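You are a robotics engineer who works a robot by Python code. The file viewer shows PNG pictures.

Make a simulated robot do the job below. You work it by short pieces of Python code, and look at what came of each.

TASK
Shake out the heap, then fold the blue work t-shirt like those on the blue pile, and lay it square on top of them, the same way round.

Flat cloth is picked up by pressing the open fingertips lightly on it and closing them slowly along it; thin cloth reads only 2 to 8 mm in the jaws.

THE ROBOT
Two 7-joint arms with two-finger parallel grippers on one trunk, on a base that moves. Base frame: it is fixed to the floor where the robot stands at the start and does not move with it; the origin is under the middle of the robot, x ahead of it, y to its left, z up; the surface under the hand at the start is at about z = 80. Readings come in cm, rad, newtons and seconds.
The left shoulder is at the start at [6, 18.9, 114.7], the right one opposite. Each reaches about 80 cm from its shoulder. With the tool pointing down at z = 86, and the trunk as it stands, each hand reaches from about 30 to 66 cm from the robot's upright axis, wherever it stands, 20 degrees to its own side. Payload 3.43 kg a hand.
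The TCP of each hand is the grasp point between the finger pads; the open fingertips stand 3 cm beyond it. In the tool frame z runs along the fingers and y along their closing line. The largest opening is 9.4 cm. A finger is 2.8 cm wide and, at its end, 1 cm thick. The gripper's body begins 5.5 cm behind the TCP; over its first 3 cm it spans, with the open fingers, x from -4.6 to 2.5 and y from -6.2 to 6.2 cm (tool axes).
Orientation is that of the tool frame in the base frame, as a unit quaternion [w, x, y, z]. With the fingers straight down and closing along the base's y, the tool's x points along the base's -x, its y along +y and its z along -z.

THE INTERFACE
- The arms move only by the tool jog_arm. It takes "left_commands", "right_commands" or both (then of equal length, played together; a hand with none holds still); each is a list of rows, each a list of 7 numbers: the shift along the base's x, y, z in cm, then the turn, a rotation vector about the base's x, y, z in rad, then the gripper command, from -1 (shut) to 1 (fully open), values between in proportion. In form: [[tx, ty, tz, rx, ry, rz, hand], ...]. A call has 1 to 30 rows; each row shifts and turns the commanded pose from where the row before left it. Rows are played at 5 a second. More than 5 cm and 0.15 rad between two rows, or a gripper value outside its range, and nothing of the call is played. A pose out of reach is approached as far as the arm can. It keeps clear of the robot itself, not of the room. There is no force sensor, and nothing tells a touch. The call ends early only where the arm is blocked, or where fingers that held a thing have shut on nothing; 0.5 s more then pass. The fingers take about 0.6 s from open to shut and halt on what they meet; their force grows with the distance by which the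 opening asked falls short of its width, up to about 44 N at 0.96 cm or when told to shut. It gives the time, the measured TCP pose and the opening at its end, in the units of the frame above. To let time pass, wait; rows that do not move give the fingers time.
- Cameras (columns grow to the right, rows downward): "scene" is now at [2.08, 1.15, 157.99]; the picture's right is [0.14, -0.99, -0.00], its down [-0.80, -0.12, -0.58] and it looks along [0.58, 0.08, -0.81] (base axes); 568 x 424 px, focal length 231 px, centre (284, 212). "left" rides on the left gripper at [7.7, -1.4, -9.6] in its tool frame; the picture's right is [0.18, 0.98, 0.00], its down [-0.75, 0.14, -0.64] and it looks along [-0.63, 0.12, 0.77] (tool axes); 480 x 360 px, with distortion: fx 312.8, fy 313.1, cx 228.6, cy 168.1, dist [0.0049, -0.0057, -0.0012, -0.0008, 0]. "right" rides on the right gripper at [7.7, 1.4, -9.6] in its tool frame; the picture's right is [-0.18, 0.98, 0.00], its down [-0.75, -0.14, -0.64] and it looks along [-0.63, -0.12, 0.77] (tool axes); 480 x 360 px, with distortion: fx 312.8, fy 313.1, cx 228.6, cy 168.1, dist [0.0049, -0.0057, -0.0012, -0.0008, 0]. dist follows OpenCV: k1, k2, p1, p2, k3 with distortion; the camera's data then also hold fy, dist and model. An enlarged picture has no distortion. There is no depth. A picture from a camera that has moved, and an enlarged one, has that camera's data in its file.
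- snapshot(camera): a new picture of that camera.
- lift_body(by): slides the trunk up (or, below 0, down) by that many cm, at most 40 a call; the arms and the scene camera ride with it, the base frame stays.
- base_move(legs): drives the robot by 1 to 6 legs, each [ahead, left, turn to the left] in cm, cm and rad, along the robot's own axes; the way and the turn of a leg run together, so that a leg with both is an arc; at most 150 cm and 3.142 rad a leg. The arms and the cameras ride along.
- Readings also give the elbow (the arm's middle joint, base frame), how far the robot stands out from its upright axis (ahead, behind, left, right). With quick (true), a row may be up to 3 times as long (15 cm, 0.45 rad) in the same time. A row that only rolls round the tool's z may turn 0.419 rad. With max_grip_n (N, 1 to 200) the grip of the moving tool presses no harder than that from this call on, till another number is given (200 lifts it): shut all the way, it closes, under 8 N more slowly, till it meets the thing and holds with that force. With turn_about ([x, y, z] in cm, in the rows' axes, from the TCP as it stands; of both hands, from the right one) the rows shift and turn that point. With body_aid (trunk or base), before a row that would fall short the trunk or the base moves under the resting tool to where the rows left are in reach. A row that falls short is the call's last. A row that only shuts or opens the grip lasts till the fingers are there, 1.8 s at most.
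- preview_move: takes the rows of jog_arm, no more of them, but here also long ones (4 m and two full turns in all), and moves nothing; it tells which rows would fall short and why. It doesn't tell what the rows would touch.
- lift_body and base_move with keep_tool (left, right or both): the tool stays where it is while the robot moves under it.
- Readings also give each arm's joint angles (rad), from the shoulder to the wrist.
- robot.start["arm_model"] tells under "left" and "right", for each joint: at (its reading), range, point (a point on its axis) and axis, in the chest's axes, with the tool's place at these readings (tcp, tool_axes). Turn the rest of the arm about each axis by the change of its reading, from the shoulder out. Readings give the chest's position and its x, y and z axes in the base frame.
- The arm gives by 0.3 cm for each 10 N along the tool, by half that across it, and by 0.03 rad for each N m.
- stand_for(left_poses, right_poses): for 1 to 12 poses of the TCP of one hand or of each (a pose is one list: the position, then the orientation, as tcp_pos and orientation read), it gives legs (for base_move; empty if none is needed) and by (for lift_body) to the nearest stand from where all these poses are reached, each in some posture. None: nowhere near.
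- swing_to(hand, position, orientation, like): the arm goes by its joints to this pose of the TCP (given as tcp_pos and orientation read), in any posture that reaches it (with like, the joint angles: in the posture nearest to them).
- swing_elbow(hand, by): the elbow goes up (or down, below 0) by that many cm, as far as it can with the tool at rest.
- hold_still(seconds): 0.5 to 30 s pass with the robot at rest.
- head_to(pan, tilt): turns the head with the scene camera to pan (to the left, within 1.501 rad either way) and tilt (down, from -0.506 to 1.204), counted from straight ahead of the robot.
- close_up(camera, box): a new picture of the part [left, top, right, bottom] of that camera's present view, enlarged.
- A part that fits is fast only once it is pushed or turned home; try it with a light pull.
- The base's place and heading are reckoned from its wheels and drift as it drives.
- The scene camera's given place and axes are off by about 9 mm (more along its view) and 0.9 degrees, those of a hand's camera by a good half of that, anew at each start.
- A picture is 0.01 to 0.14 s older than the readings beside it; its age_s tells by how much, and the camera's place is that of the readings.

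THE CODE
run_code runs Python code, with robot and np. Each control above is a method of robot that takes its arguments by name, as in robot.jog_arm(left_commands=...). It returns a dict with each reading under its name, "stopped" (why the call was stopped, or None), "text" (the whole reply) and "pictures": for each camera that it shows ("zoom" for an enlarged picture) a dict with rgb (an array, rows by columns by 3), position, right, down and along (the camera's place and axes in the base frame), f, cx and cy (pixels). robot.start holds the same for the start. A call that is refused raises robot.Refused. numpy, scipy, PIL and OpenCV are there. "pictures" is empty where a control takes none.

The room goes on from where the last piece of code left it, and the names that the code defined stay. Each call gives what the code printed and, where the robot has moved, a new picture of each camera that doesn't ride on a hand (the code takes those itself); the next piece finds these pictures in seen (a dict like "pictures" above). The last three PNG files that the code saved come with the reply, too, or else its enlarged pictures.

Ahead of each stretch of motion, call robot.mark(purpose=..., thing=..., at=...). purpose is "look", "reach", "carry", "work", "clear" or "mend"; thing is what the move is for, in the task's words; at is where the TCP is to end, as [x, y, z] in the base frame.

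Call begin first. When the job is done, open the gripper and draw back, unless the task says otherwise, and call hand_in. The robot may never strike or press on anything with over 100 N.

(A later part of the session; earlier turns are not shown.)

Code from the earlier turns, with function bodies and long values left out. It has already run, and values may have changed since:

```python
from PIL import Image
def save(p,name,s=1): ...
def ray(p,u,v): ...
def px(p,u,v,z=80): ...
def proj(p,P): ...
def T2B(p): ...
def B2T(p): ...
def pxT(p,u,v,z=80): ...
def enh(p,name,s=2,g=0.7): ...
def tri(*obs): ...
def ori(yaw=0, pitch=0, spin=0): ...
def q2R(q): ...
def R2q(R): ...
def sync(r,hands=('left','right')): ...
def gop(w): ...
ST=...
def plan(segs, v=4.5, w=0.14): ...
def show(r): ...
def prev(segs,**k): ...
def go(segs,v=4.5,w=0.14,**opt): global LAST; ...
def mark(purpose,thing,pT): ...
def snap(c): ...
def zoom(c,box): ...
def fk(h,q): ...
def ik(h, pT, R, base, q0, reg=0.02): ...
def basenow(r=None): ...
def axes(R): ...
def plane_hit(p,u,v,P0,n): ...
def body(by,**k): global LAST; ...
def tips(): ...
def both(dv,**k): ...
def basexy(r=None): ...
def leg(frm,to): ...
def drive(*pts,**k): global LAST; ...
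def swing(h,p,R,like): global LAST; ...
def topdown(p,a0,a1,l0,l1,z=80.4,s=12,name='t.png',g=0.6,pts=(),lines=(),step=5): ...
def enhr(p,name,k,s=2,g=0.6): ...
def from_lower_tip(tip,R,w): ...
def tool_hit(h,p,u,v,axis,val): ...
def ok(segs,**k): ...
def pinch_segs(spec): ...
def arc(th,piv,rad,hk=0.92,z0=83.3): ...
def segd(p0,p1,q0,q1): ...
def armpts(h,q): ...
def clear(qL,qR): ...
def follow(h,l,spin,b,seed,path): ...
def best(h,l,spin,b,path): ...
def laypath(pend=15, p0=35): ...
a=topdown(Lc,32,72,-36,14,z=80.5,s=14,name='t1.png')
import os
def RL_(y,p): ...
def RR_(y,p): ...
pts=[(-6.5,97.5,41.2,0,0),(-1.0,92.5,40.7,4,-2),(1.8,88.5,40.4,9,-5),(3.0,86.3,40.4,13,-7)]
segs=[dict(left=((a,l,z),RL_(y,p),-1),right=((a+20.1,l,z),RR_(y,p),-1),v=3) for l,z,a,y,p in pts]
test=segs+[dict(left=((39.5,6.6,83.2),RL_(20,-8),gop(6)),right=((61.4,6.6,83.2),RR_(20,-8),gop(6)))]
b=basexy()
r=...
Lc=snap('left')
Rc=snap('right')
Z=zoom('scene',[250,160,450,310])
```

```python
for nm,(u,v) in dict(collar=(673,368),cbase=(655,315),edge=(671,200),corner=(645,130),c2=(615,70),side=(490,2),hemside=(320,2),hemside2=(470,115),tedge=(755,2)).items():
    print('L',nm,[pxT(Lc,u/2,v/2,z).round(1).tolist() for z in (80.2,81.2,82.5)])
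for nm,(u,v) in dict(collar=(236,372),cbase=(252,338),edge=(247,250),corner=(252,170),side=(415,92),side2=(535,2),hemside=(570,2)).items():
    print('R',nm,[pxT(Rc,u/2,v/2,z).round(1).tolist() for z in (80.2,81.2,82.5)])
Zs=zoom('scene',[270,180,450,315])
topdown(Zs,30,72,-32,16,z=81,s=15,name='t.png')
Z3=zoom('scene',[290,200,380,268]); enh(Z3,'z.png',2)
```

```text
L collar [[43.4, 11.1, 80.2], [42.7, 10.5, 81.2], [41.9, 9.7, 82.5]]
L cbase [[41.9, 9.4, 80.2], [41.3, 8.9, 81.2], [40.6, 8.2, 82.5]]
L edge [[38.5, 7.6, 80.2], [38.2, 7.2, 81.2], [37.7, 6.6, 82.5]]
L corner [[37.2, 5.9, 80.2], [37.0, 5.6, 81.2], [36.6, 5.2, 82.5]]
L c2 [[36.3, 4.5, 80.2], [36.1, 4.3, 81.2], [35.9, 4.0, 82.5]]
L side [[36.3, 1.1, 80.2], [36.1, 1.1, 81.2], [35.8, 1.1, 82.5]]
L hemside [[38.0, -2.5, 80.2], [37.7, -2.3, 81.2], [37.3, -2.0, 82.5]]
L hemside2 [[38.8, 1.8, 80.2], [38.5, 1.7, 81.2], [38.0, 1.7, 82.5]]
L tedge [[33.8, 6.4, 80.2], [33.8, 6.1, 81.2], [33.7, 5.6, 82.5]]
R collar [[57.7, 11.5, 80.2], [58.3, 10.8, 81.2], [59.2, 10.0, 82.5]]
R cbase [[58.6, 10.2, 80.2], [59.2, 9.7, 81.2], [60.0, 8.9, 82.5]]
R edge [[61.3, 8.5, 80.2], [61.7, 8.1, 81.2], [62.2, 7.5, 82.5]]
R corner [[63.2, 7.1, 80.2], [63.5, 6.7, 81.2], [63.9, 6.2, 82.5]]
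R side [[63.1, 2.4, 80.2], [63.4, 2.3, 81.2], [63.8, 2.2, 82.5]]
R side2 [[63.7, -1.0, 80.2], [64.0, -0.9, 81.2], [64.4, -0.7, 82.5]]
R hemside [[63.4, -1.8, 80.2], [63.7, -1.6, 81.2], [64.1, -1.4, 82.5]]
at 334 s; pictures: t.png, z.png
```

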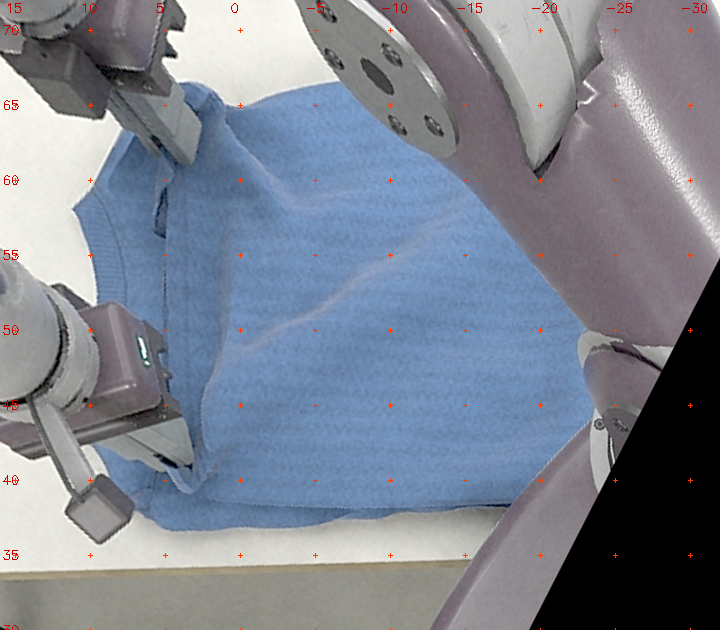

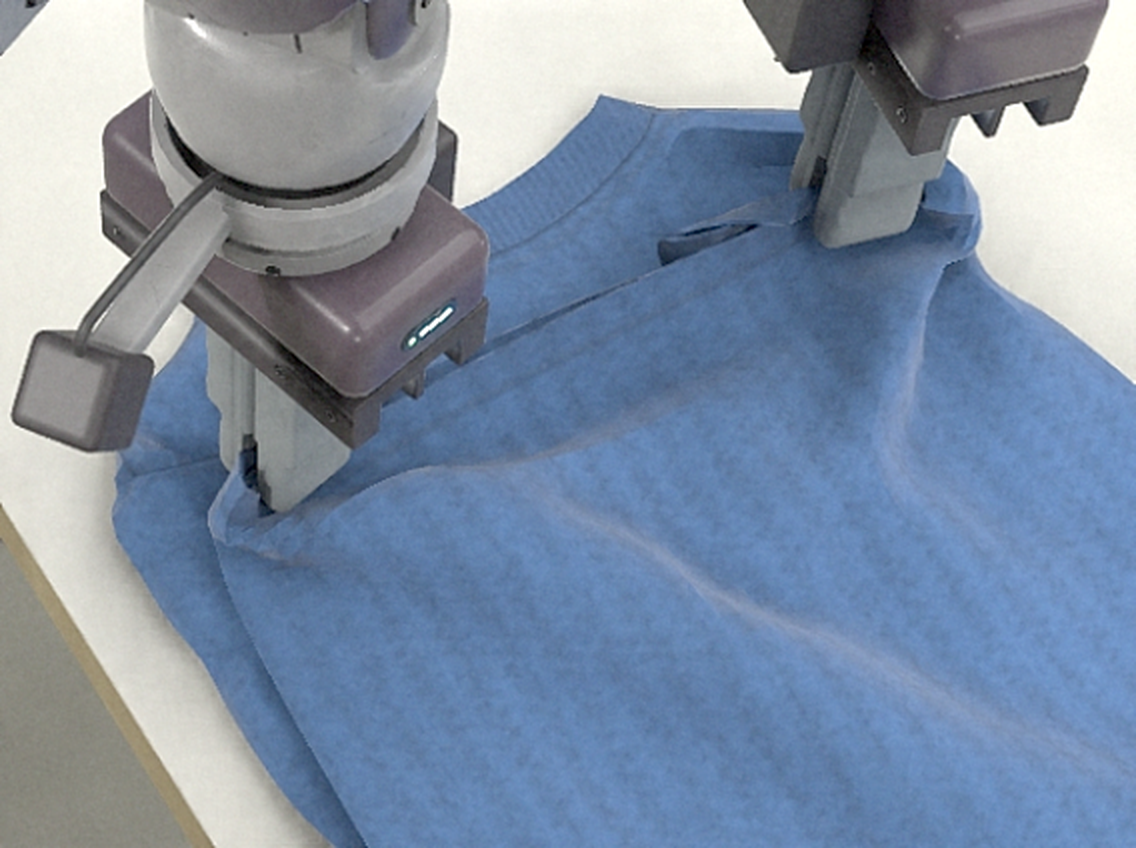

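```python
RLg=RL_(20,-8); RRg=RR_(20,-8)
uL=np.array([-np.sin(np.radians(20)),np.cos(np.radians(20)),0]); uR=uL*[-1,1,1]
pL=np.array([39.9,5.0,84.9]); pR=np.array([60.2,5.0,85.0])
mark('work','fold the blue work t-shirt in half',pL)
r=go([dict(left=(pL,RLg,-1),right=(pR,RRg,-1),n=2),dict(n=1)])
Lc0=snap('left'); Rc0=snap('right')
mark('reach','open end of the folded blue work t-shirt',pL+1.65*uL-[0,0,1.6])
r=go([dict(left=(pL+1.0*uL+[0,0,.1],RLg,gop(2.6)),right=(pR+1.0*uR+[0,0,.1],RRg,gop(2.6)),n=2),
      dict(left=(pL+1.7*uL+[0,0,.2],RLg,gop(6.4)),right=(pR+1.9*uR+[0,0,.2],RRg,gop(6.8)),n=3),dict(n=1)])
Lc=snap('left'); Rc=snap('right')
enh({'rgb':np.hstack([Lc0['rgb'],Rc0['rgb']])},'l.png',2); enh({'rgb':np.hstack([Lc['rgb'],Rc['rgb']])},'r.png',2)
Z3=zoom('scene',[285,190,385,265]); enh(Z3,'z.png',2)
```

```text
left T [39.97  5.03 84.94] err [0.07 0.03 0.04] rot err 0.004 open 0.48 q [-0.59  0.82  0.42  1.36  0.25  0.57 -0.37]
right T [60.28  5.01 85.01] err [0.08 0.01 0.01] rot err 0.001 open 0.53 q [ 0.14  0.87  0.47  1.14 -0.05  0.8  -1.8 ]
base T [ 13.9 -27.9] hd 1.093 chest z 113.91 t 335.3 stopped None
left T [39.4   6.54 85.07] err [ 0.09 -0.06 -0.03] rot err 0.001 open 6.36 q [-0.56  0.83  0.41  1.35  0.24  0.6  -0.4 ]
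right T [60.88  6.72 85.15] err [ 0.03 -0.06 -0.05] rot err 0.006 open 6.82 q [ 0.14  0.92  0.42  1.07 -0.04  0.85 -1.8 ]
base T [ 13.9 -27.9] hd 1.093 chest z 113.91 t 337.3 stopped None
at 337 s; pictures: scene, l.png, r.png, z.png
```

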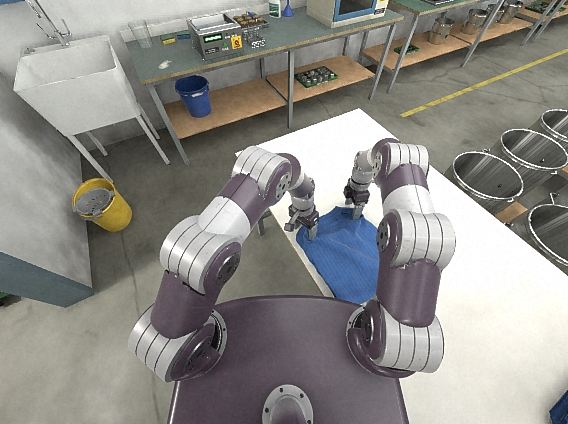

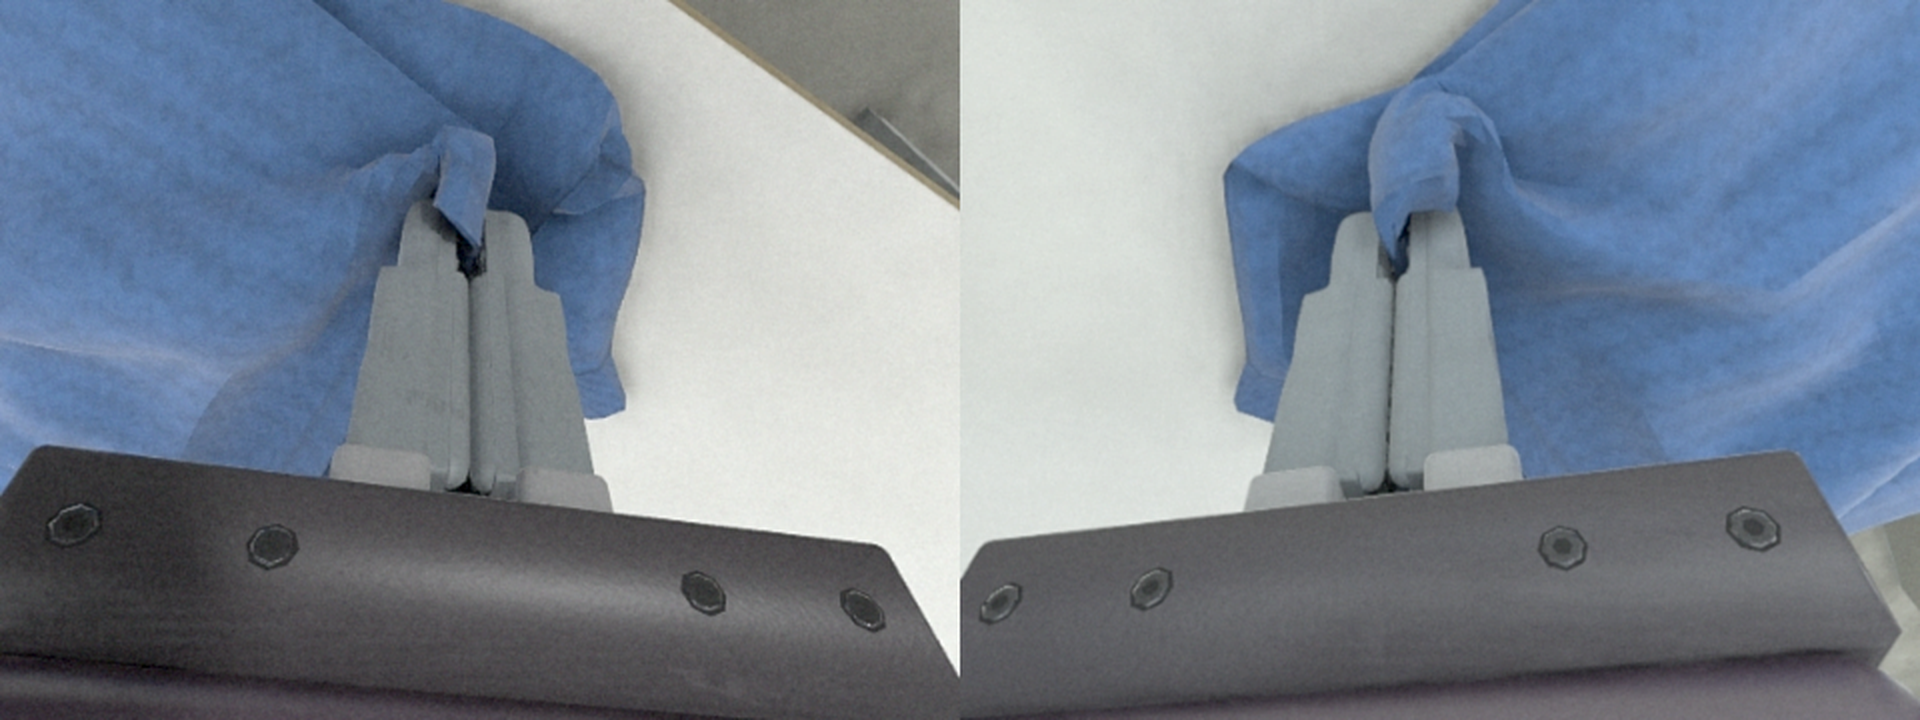

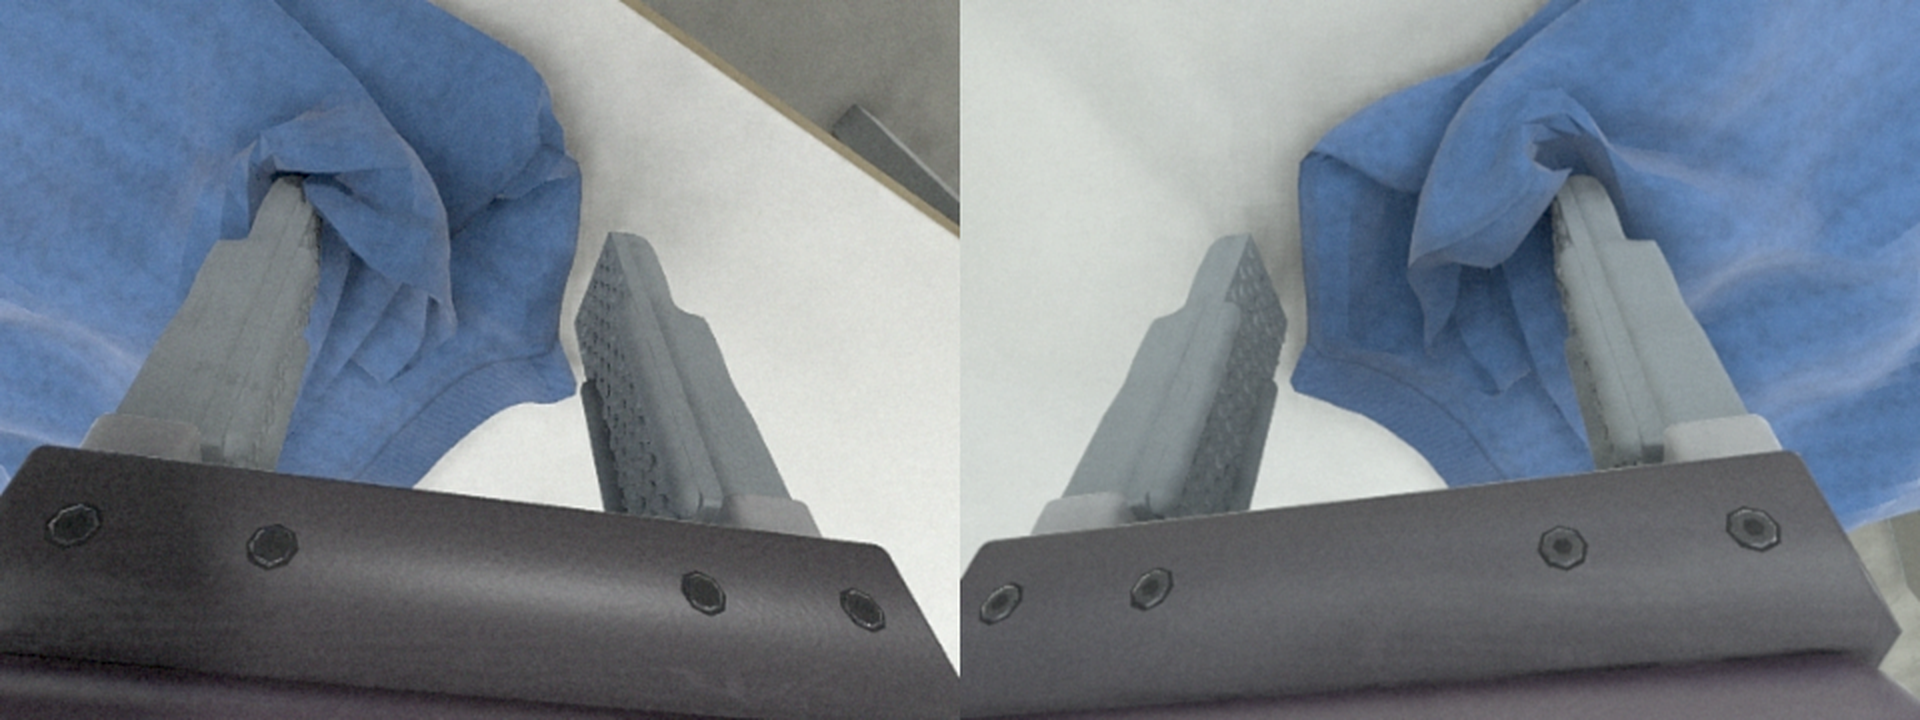

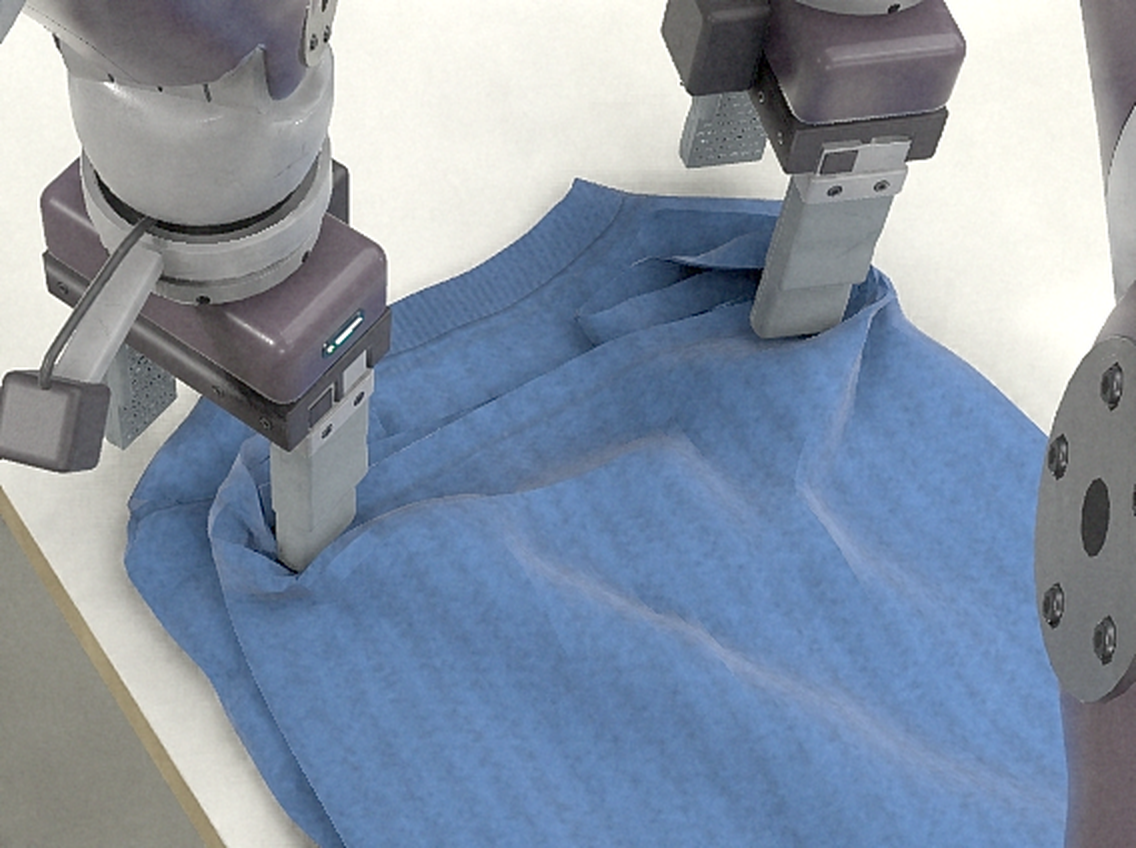

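```python
ZL=zoom('left',[70,30,330,225]); ZR=zoom('right',[130,20,390,215])
enh(ZL,'l.png',2); enh(ZR,'r.png',2)
print(tri((Lc,440/2,300/2),(Z3,248/2,440/2)), tri((Rc,(1410-960)/2,265/2),(Z3,680/2,258/2)), tri((Lc,378/2,383/2),(Z3,380/2,412/2)), tri((Rc,(1497-960)/2,393/2),(Z3,578/2,318/2)))
for h in ('left','right'):
    x,y,z=axes(ST[h]['R']); w=LAST[h+'_opening']; print(h,(ST[h]['p']+3*z+w/2*y).round(1),(ST[h]['p']+3*z-w/2*y).round(1))
Zs=zoom('scene',[270,180,450,315])
topdown(Zs,30,72,-32,16,z=82,s=15,name='t.png')
```

```text
(array([40.8,  6.7, 83.5]), array([0.62, 0.62])) (array([59.4,  7.6, 80.8]), array([0.36, 0.36])) (array([46.6,  7.1, 80.7]), array([0.36, 0.36])) (array([54.4,  7.2, 81.5]), array([0.01, 0.01]))
left [38.4  9.2 81.7] [40.5  3.2 82.6]
right [59.6  3.2 82.7] [61.9  9.6 81.8]
at 337 s; pictures: l.png, r.png, t.png
```

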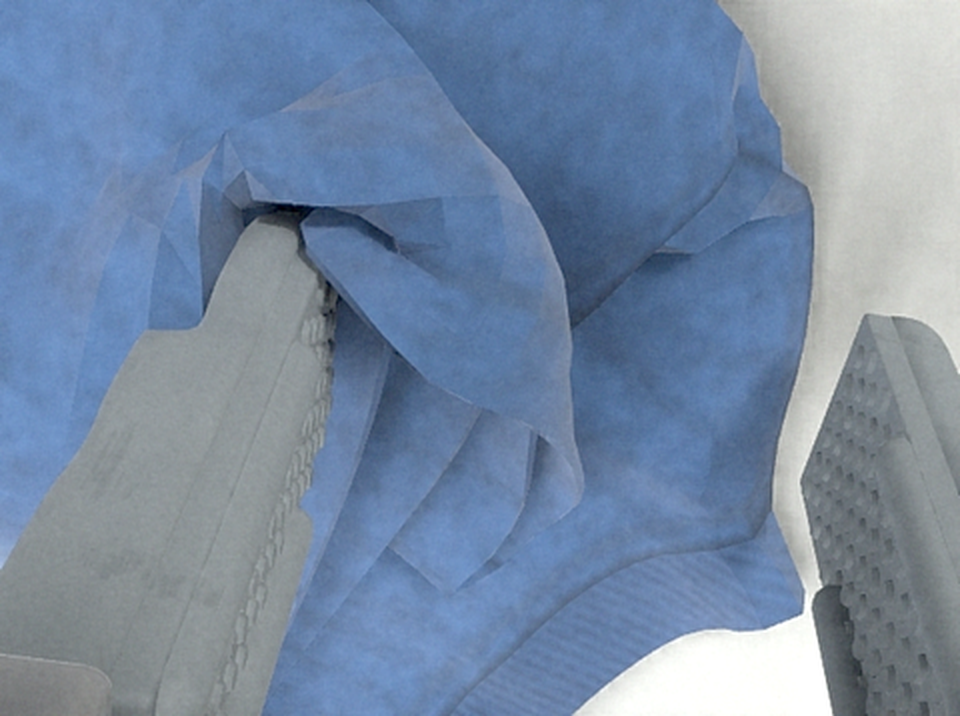

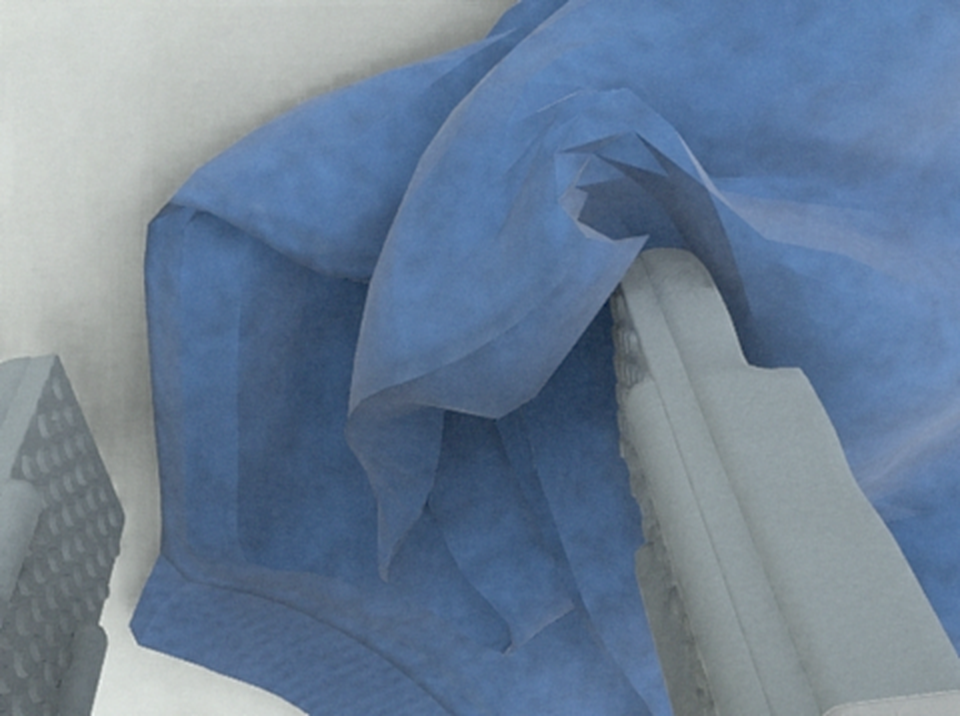

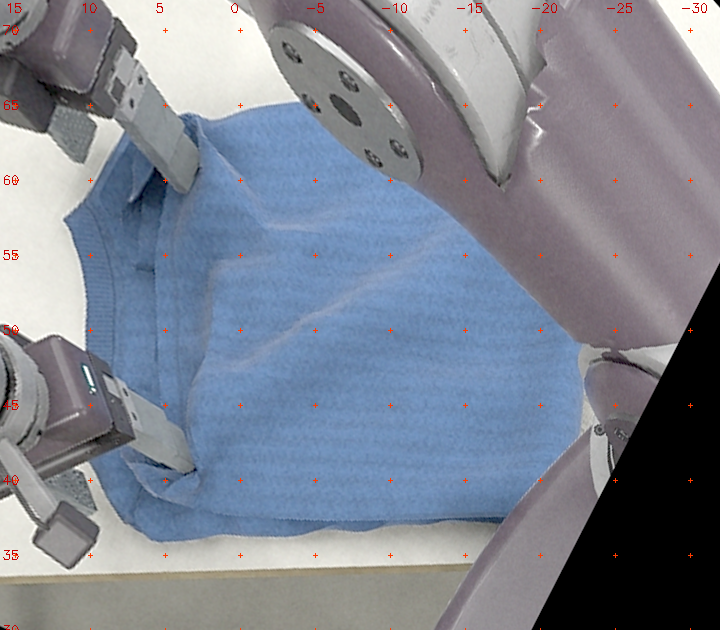

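```python
mark('work','hem of the blue work t-shirt',(39.0,7.5,88.5))
pL=ST['left']['p'].copy(); pR=ST['right']['p'].copy()
vL=np.array([-0.9,1.9,0]); vR=np.array([0.8,1.9,0])
segs=[dict(left=(pL+vL+[0,0,-.2],RL_(20,-6),gop(6.4)),right=(pR+vR+[0,0,-.2],RR_(20,-6),gop(6.4)),n=3),
      dict(left=(pL+vL*1.2+[0,0,3.6],RL_(18,0),gop(6.4)),right=(pR+vR*1.2+[0,0,3.6],RR_(18,0),gop(6.4)),n=3),
      dict(left=((39.6,6.0,89.5),RL_(15,-4),gop(6.8)),right=((60.9,6.0,89.5),RR_(15,-4),gop(6.8)),n=2)]
print(ok(segs))
if ok(segs)[0]: r=go(segs)
Lc=snap('left'); Rc=snap('right')
enh({'rgb':np.hstack([Lc['rgb'],Rc['rgb']])},'r.png',2)
Z3=zoom('scene',[285,190,385,265]); enh(Z3,'z.png',2)
Zs=zoom('scene',[270,180,450,315])
topdown(Zs,30,72,-32,16,z=81.5,s=15,name='t.png')
```

```text
(True, 'every row is in reach')
left T [39.68  5.94 89.54] err [ 0.08 -0.06  0.04] rot err 0.004 open 6.67 q [-0.6   0.71  0.39  1.42  0.11  0.64 -0.32]
right T [60.87  5.95 89.48] err [-0.03 -0.05 -0.02] rot err 0.003 open 6.67 q [ 0.15  0.74  0.46  1.2  -0.03  0.79 -1.91]
base T [ 13.9 -27.9] hd 1.093 chest z 113.91 t 339.5 stopped None
at 340 s; pictures: scene, r.png, z.png, t.png
```

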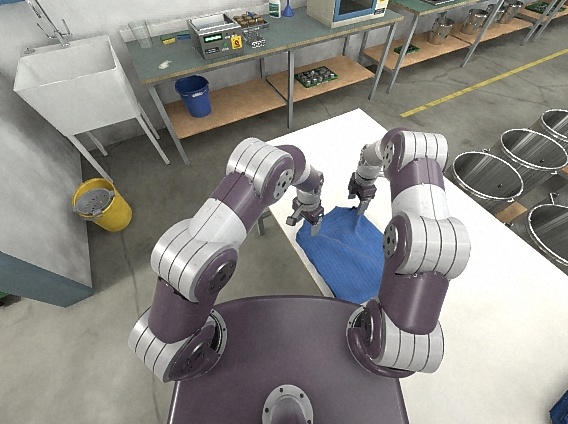

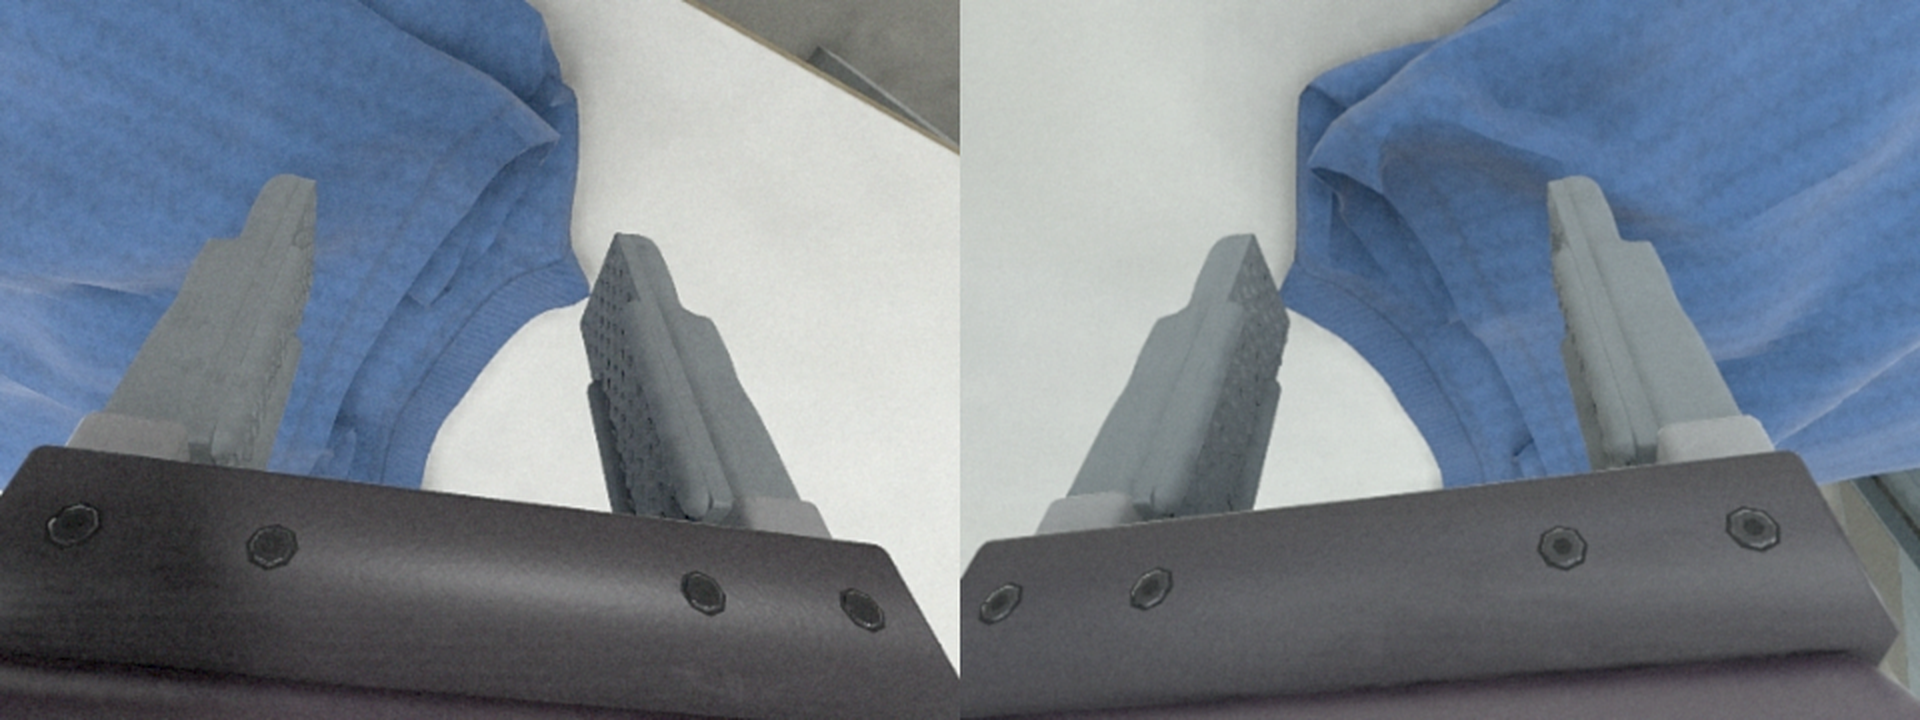

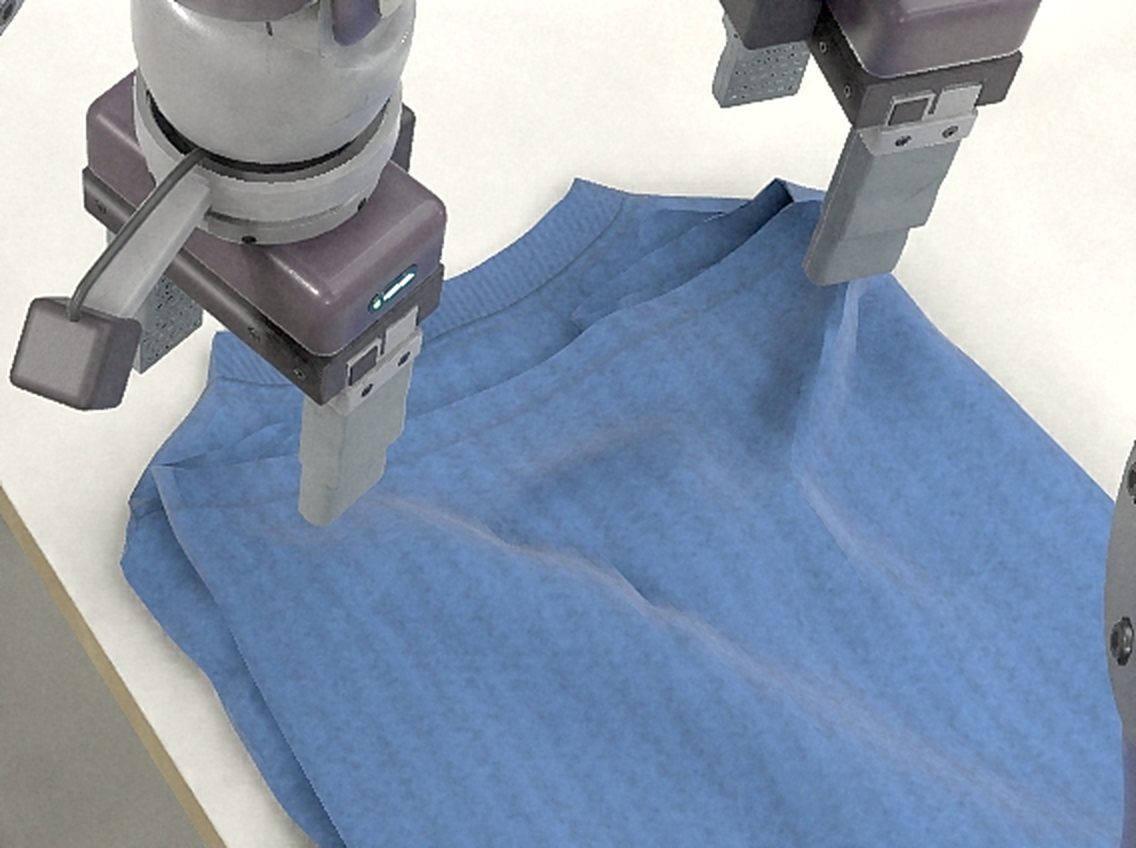

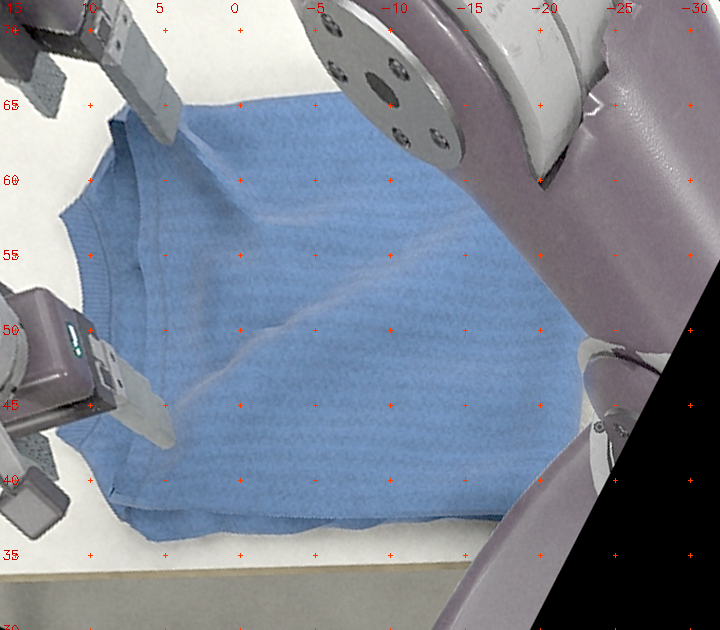

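```python
for nm,(u,v) in dict(collar=(590,292),cbase=(572,255),edge=(578,160),corner=(575,92),c2=(540,12),hemc=(557,138),hem2=(470,205),hem3=(400,300),flapc=(430,305),tedge=(690,2)).items():
    print('L',nm,[pxT(Lc,u/2,v/2,z).round(1).tolist() for z in (80.2,81.2,82.5)])
for nm,(u,v) in dict(collar=(1282,295),cbase=(1296,262),edge=(1297,170),corner=(1302,90),hemc=(1310,160),hem2=(1390,200),hem3=(1450,300),flap=(1335,215)).items():
    print('R',nm,[pxT(Rc,(u-960)/2,v/2,z).round(1).tolist() for z in (80.2,81.2,82.5)])
print(tri((Lc,557/2,138/2),(Z3,156/2,466/2)), tri((Rc,350/2,160/2),(Z3,778/2,180/2)))
print(pxT(Z3,216/2,333/2,80.4),pxT(Z3,577/2,180/2,80.4))
a=topdown(Lc,32,52,-2,14,z=81,s=30,name='t.png',step=2); b=topdown(Rc,48,68,-2,14,z=81,s=30,name='t.png',step=2)
Image.fromarray(np.hstack([a,b])).save('t.png')
```

```text
L collar [[43.0, 12.1, 80.2], [42.4, 11.7, 81.2], [41.7, 11.1, 82.5]]
L cbase [[41.9, 10.7, 80.2], [41.4, 10.3, 81.2], [40.8, 9.8, 82.5]]
L edge [[38.9, 9.0, 80.2], [38.5, 8.7, 81.2], [38.1, 8.3, 82.5]]
L corner [[37.1, 7.8, 80.2], [36.9, 7.5, 81.2], [36.6, 7.2, 82.5]]
L c2 [[35.7, 5.8, 80.2], [35.5, 5.6, 81.2], [35.3, 5.5, 82.5]]
L hemc [[38.6, 8.0, 80.2], [38.2, 7.8, 81.2], [37.8, 7.5, 82.5]]
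L hem2 [[41.9, 6.7, 80.2], [41.4, 6.5, 81.2], [40.7, 6.2, 82.5]]
L hem3 [[46.7, 6.1, 80.2], [45.9, 5.9, 81.2], [45.0, 5.7, 82.5]]
L flapc [[46.3, 7.2, 80.2], [45.6, 7.0, 81.2], [44.7, 6.7, 82.5]]
L tedge [[33.7, 9.3, 80.2], [33.7, 8.9, 81.2], [33.6, 8.5, 82.5]]
R collar [[57.6, 12.5, 80.2], [58.2, 12.0, 81.2], [58.9, 11.4, 82.5]]
R cbase [[58.6, 11.2, 80.2], [59.1, 10.8, 81.2], [59.8, 10.3, 82.5]]
R edge [[61.5, 9.3, 80.2], [61.9, 9.0, 81.2], [62.3, 8.6, 82.5]]
R corner [[63.6, 7.9, 80.2], [63.8, 7.6, 81.2], [64.1, 7.3, 82.5]]
R hemc [[61.6, 8.8, 80.2], [61.9, 8.5, 81.2], [62.4, 8.1, 82.5]]
R hem2 [[59.2, 7.2, 80.2], [59.7, 7.0, 81.2], [60.3, 6.7, 82.5]]
R hem3 [[54.5, 7.1, 80.2], [55.2, 6.9, 81.2], [56.1, 6.6, 82.5]]
R flap [[59.6, 9.1, 80.2], [60.0, 8.8, 81.2], [60.6, 8.4, 82.5]]
(array([36.9,  6.5, 86.3]), array([0.3, 0.3])) (array([62.7,  7.9, 83.4]), array([0., 0.]))
[43.51074866 12.8884733  80.4       ] [58.27430877 12.5872075  80.4       ]
at 340 s; pictures: t.png
```

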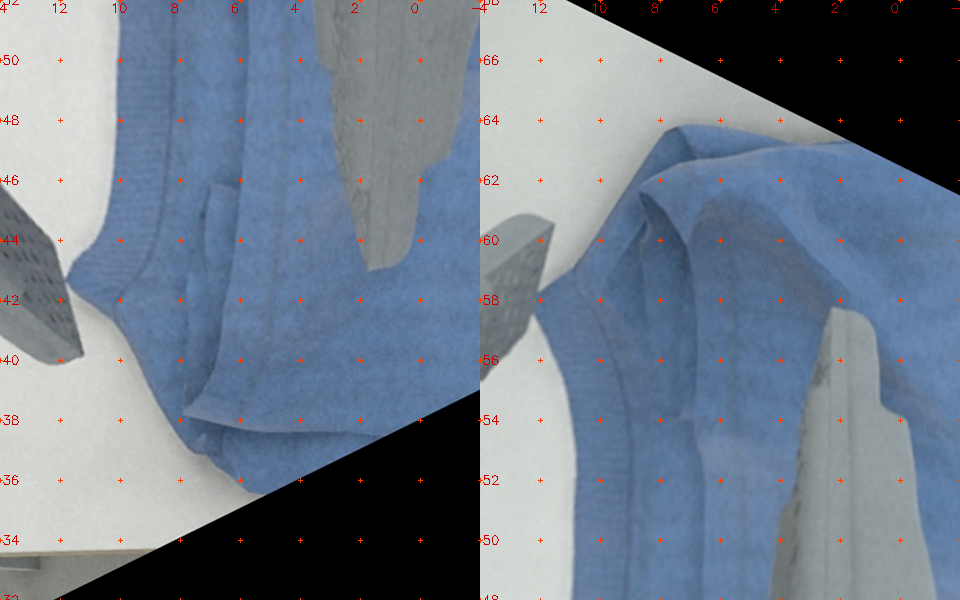

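```python
cL=np.array([39.06,7.3,83.2]); cR=np.array([61.27,7.7,83.35])
mark('reach','open end of the folded blue work t-shirt',cL)
segs=[dict(left=(cL+[0,0,3.2],RLg,gop(6.4)),right=(cR+[0,0,3.2],RRg,gop(6.6)),n=2),
      dict(left=(cL+[0,0,1.0],RLg,gop(6.4)),right=(cR+[0,0,1.0],RRg,gop(6.6)),n=2),
      dict(left=(cL,RLg,gop(6.4)),right=(cR,RRg,gop(6.6)),n=2)]
print(ok(segs))
if ok(segs)[0]: r=go(segs)
Lc=snap('left'); Rc=snap('right')
enh(Lc,'l.png',2); enh(Rc,'r.png',2)
Z3=zoom('scene',[285,190,385,265]); enh(Z3,'z.png',2)
```

```text
(True, 'every row is in reach')
left T [39.08  7.22 83.38] err [ 0.02 -0.08  0.18] rot err 0.004 open 6.36 q [-0.54  0.87  0.42  1.32  0.25  0.57 -0.42]
right T [61.21  7.64 83.59] err [-0.06 -0.06  0.24] rot err 0.007 open 6.65 q [ 0.13  1.01  0.39  1.   -0.05  0.87 -1.79]
base T [ 13.9 -27.9] hd 1.093 chest z 113.92 t 341.1 stopped None
at 344 s; pictures: scene, l.png, r.png, z.png
```

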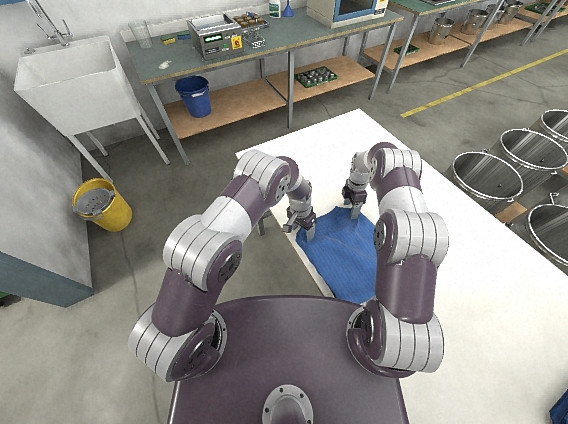

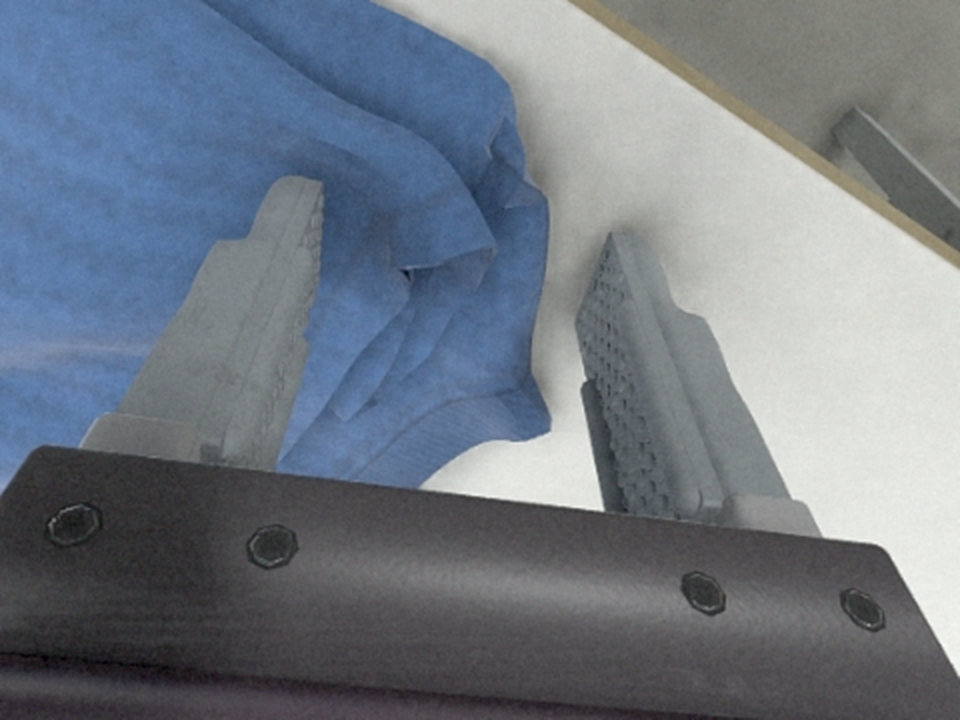

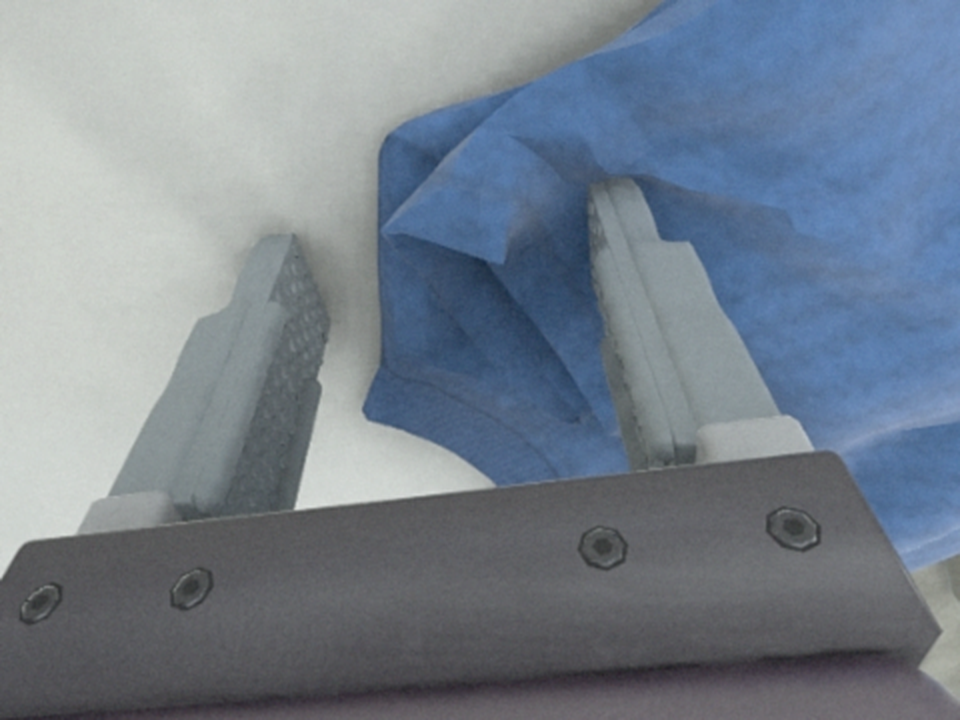

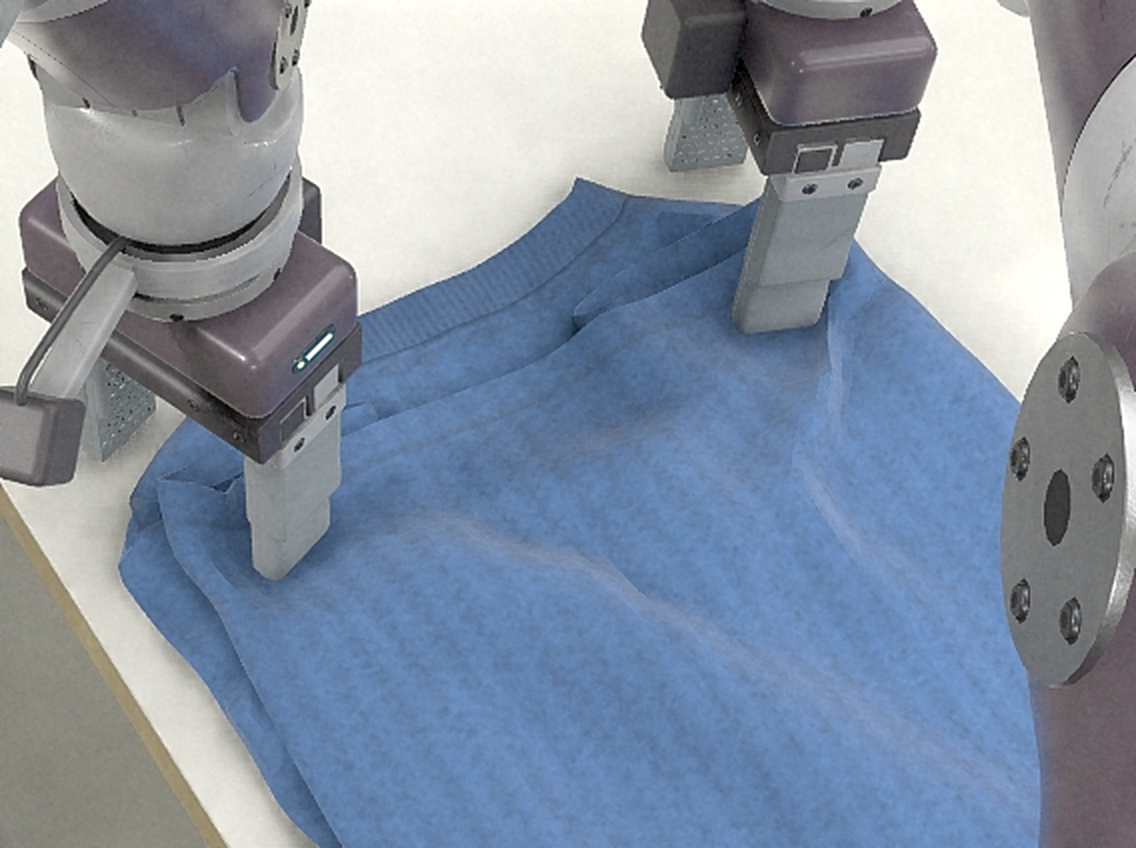

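```python
def gather(ws):
    segs=[]
    for w in ws:
        s={}
        for h,c,R,w0,u in (('left',cL,RLg,6.4,uL),('right',cR,RRg,6.6,uR)):
            dz=0.139*max(0,4.3-w)/2*1.2
            s[h]=(c-u*(w0-w)/2+[0,0,dz],R,gop(w) if w>1 else -1)
        segs.append(s)
    return segs
r=go(gather([5.7,5.0,4.3,3.6,2.9]))
Lc0=snap('left'); Rc0=snap('right')
enh({'rgb':np.hstack([Lc0['rgb'],Rc0['rgb']])},'l.png',2)
```

```text
left T [39.71  5.75 83.53] err [0.05 0.1  0.21] rot err 0.004 open 2.9 q [-0.57  0.86  0.42  1.33  0.26  0.56 -0.4 ]
right T [60.64  6.09 83.66] err [-0.    0.13  0.19] rot err 0.007 open 2.88 q [ 0.14  0.94  0.44  1.08 -0.06  0.82 -1.79]
base T [ 13.9 -27.9] hd 1.093 chest z 113.9 t 347.1 stopped None
at 347 s; pictures: scene, l.png
```

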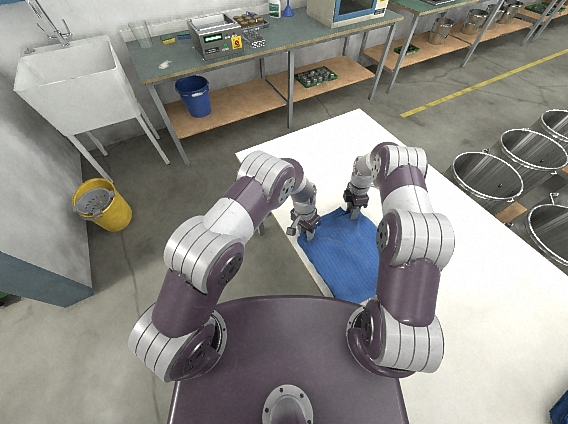

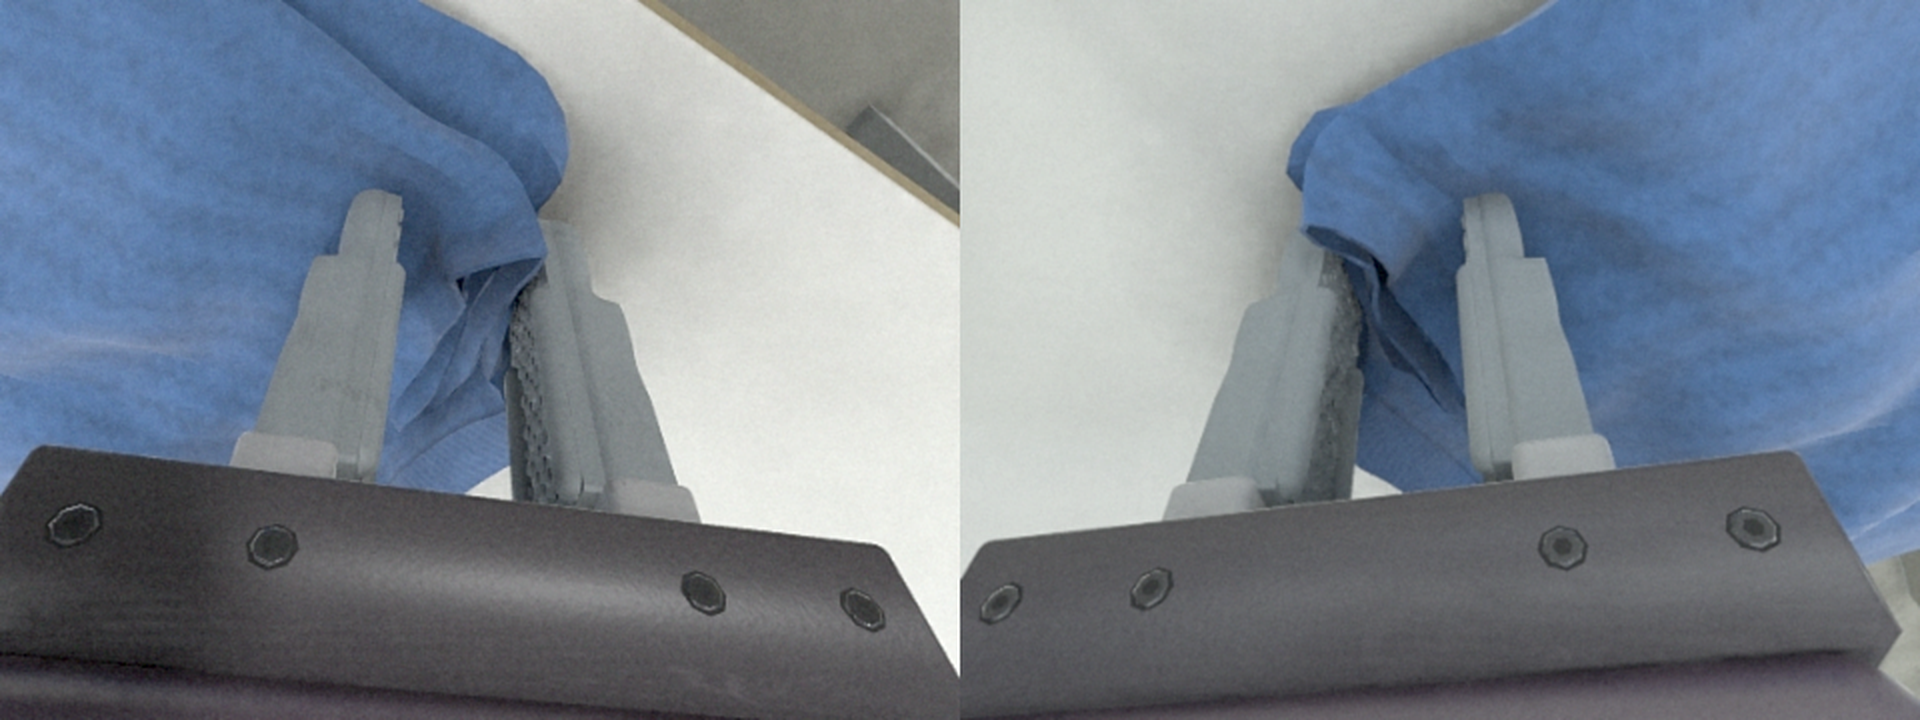

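```python
r=go(gather([2.2,1.5,0.95])+[dict(n=2)])
Lc0=snap('left'); Rc0=snap('right')
enh({'rgb':np.hstack([Lc0['rgb'],Rc0['rgb']])},'l.png',2)
Z3=zoom('scene',[285,190,385,265]); enh(Z3,'z.png',2)
```

```text
left T [40.11  4.8  83.74] err [0.11 0.06 0.26] rot err 0.004 open 0.72 q [-0.6   0.85  0.42  1.34  0.26  0.56 -0.37]
right T [60.3   5.17 83.97] err [0.   0.12 0.34] rot err 0.009 open 0.6 q [ 0.14  0.9   0.47  1.12 -0.06  0.78 -1.8 ]
base T [ 13.9 -27.9] hd 1.093 chest z 113.91 t 348.5 stopped None
at 349 s; pictures: scene, l.png, z.png
```

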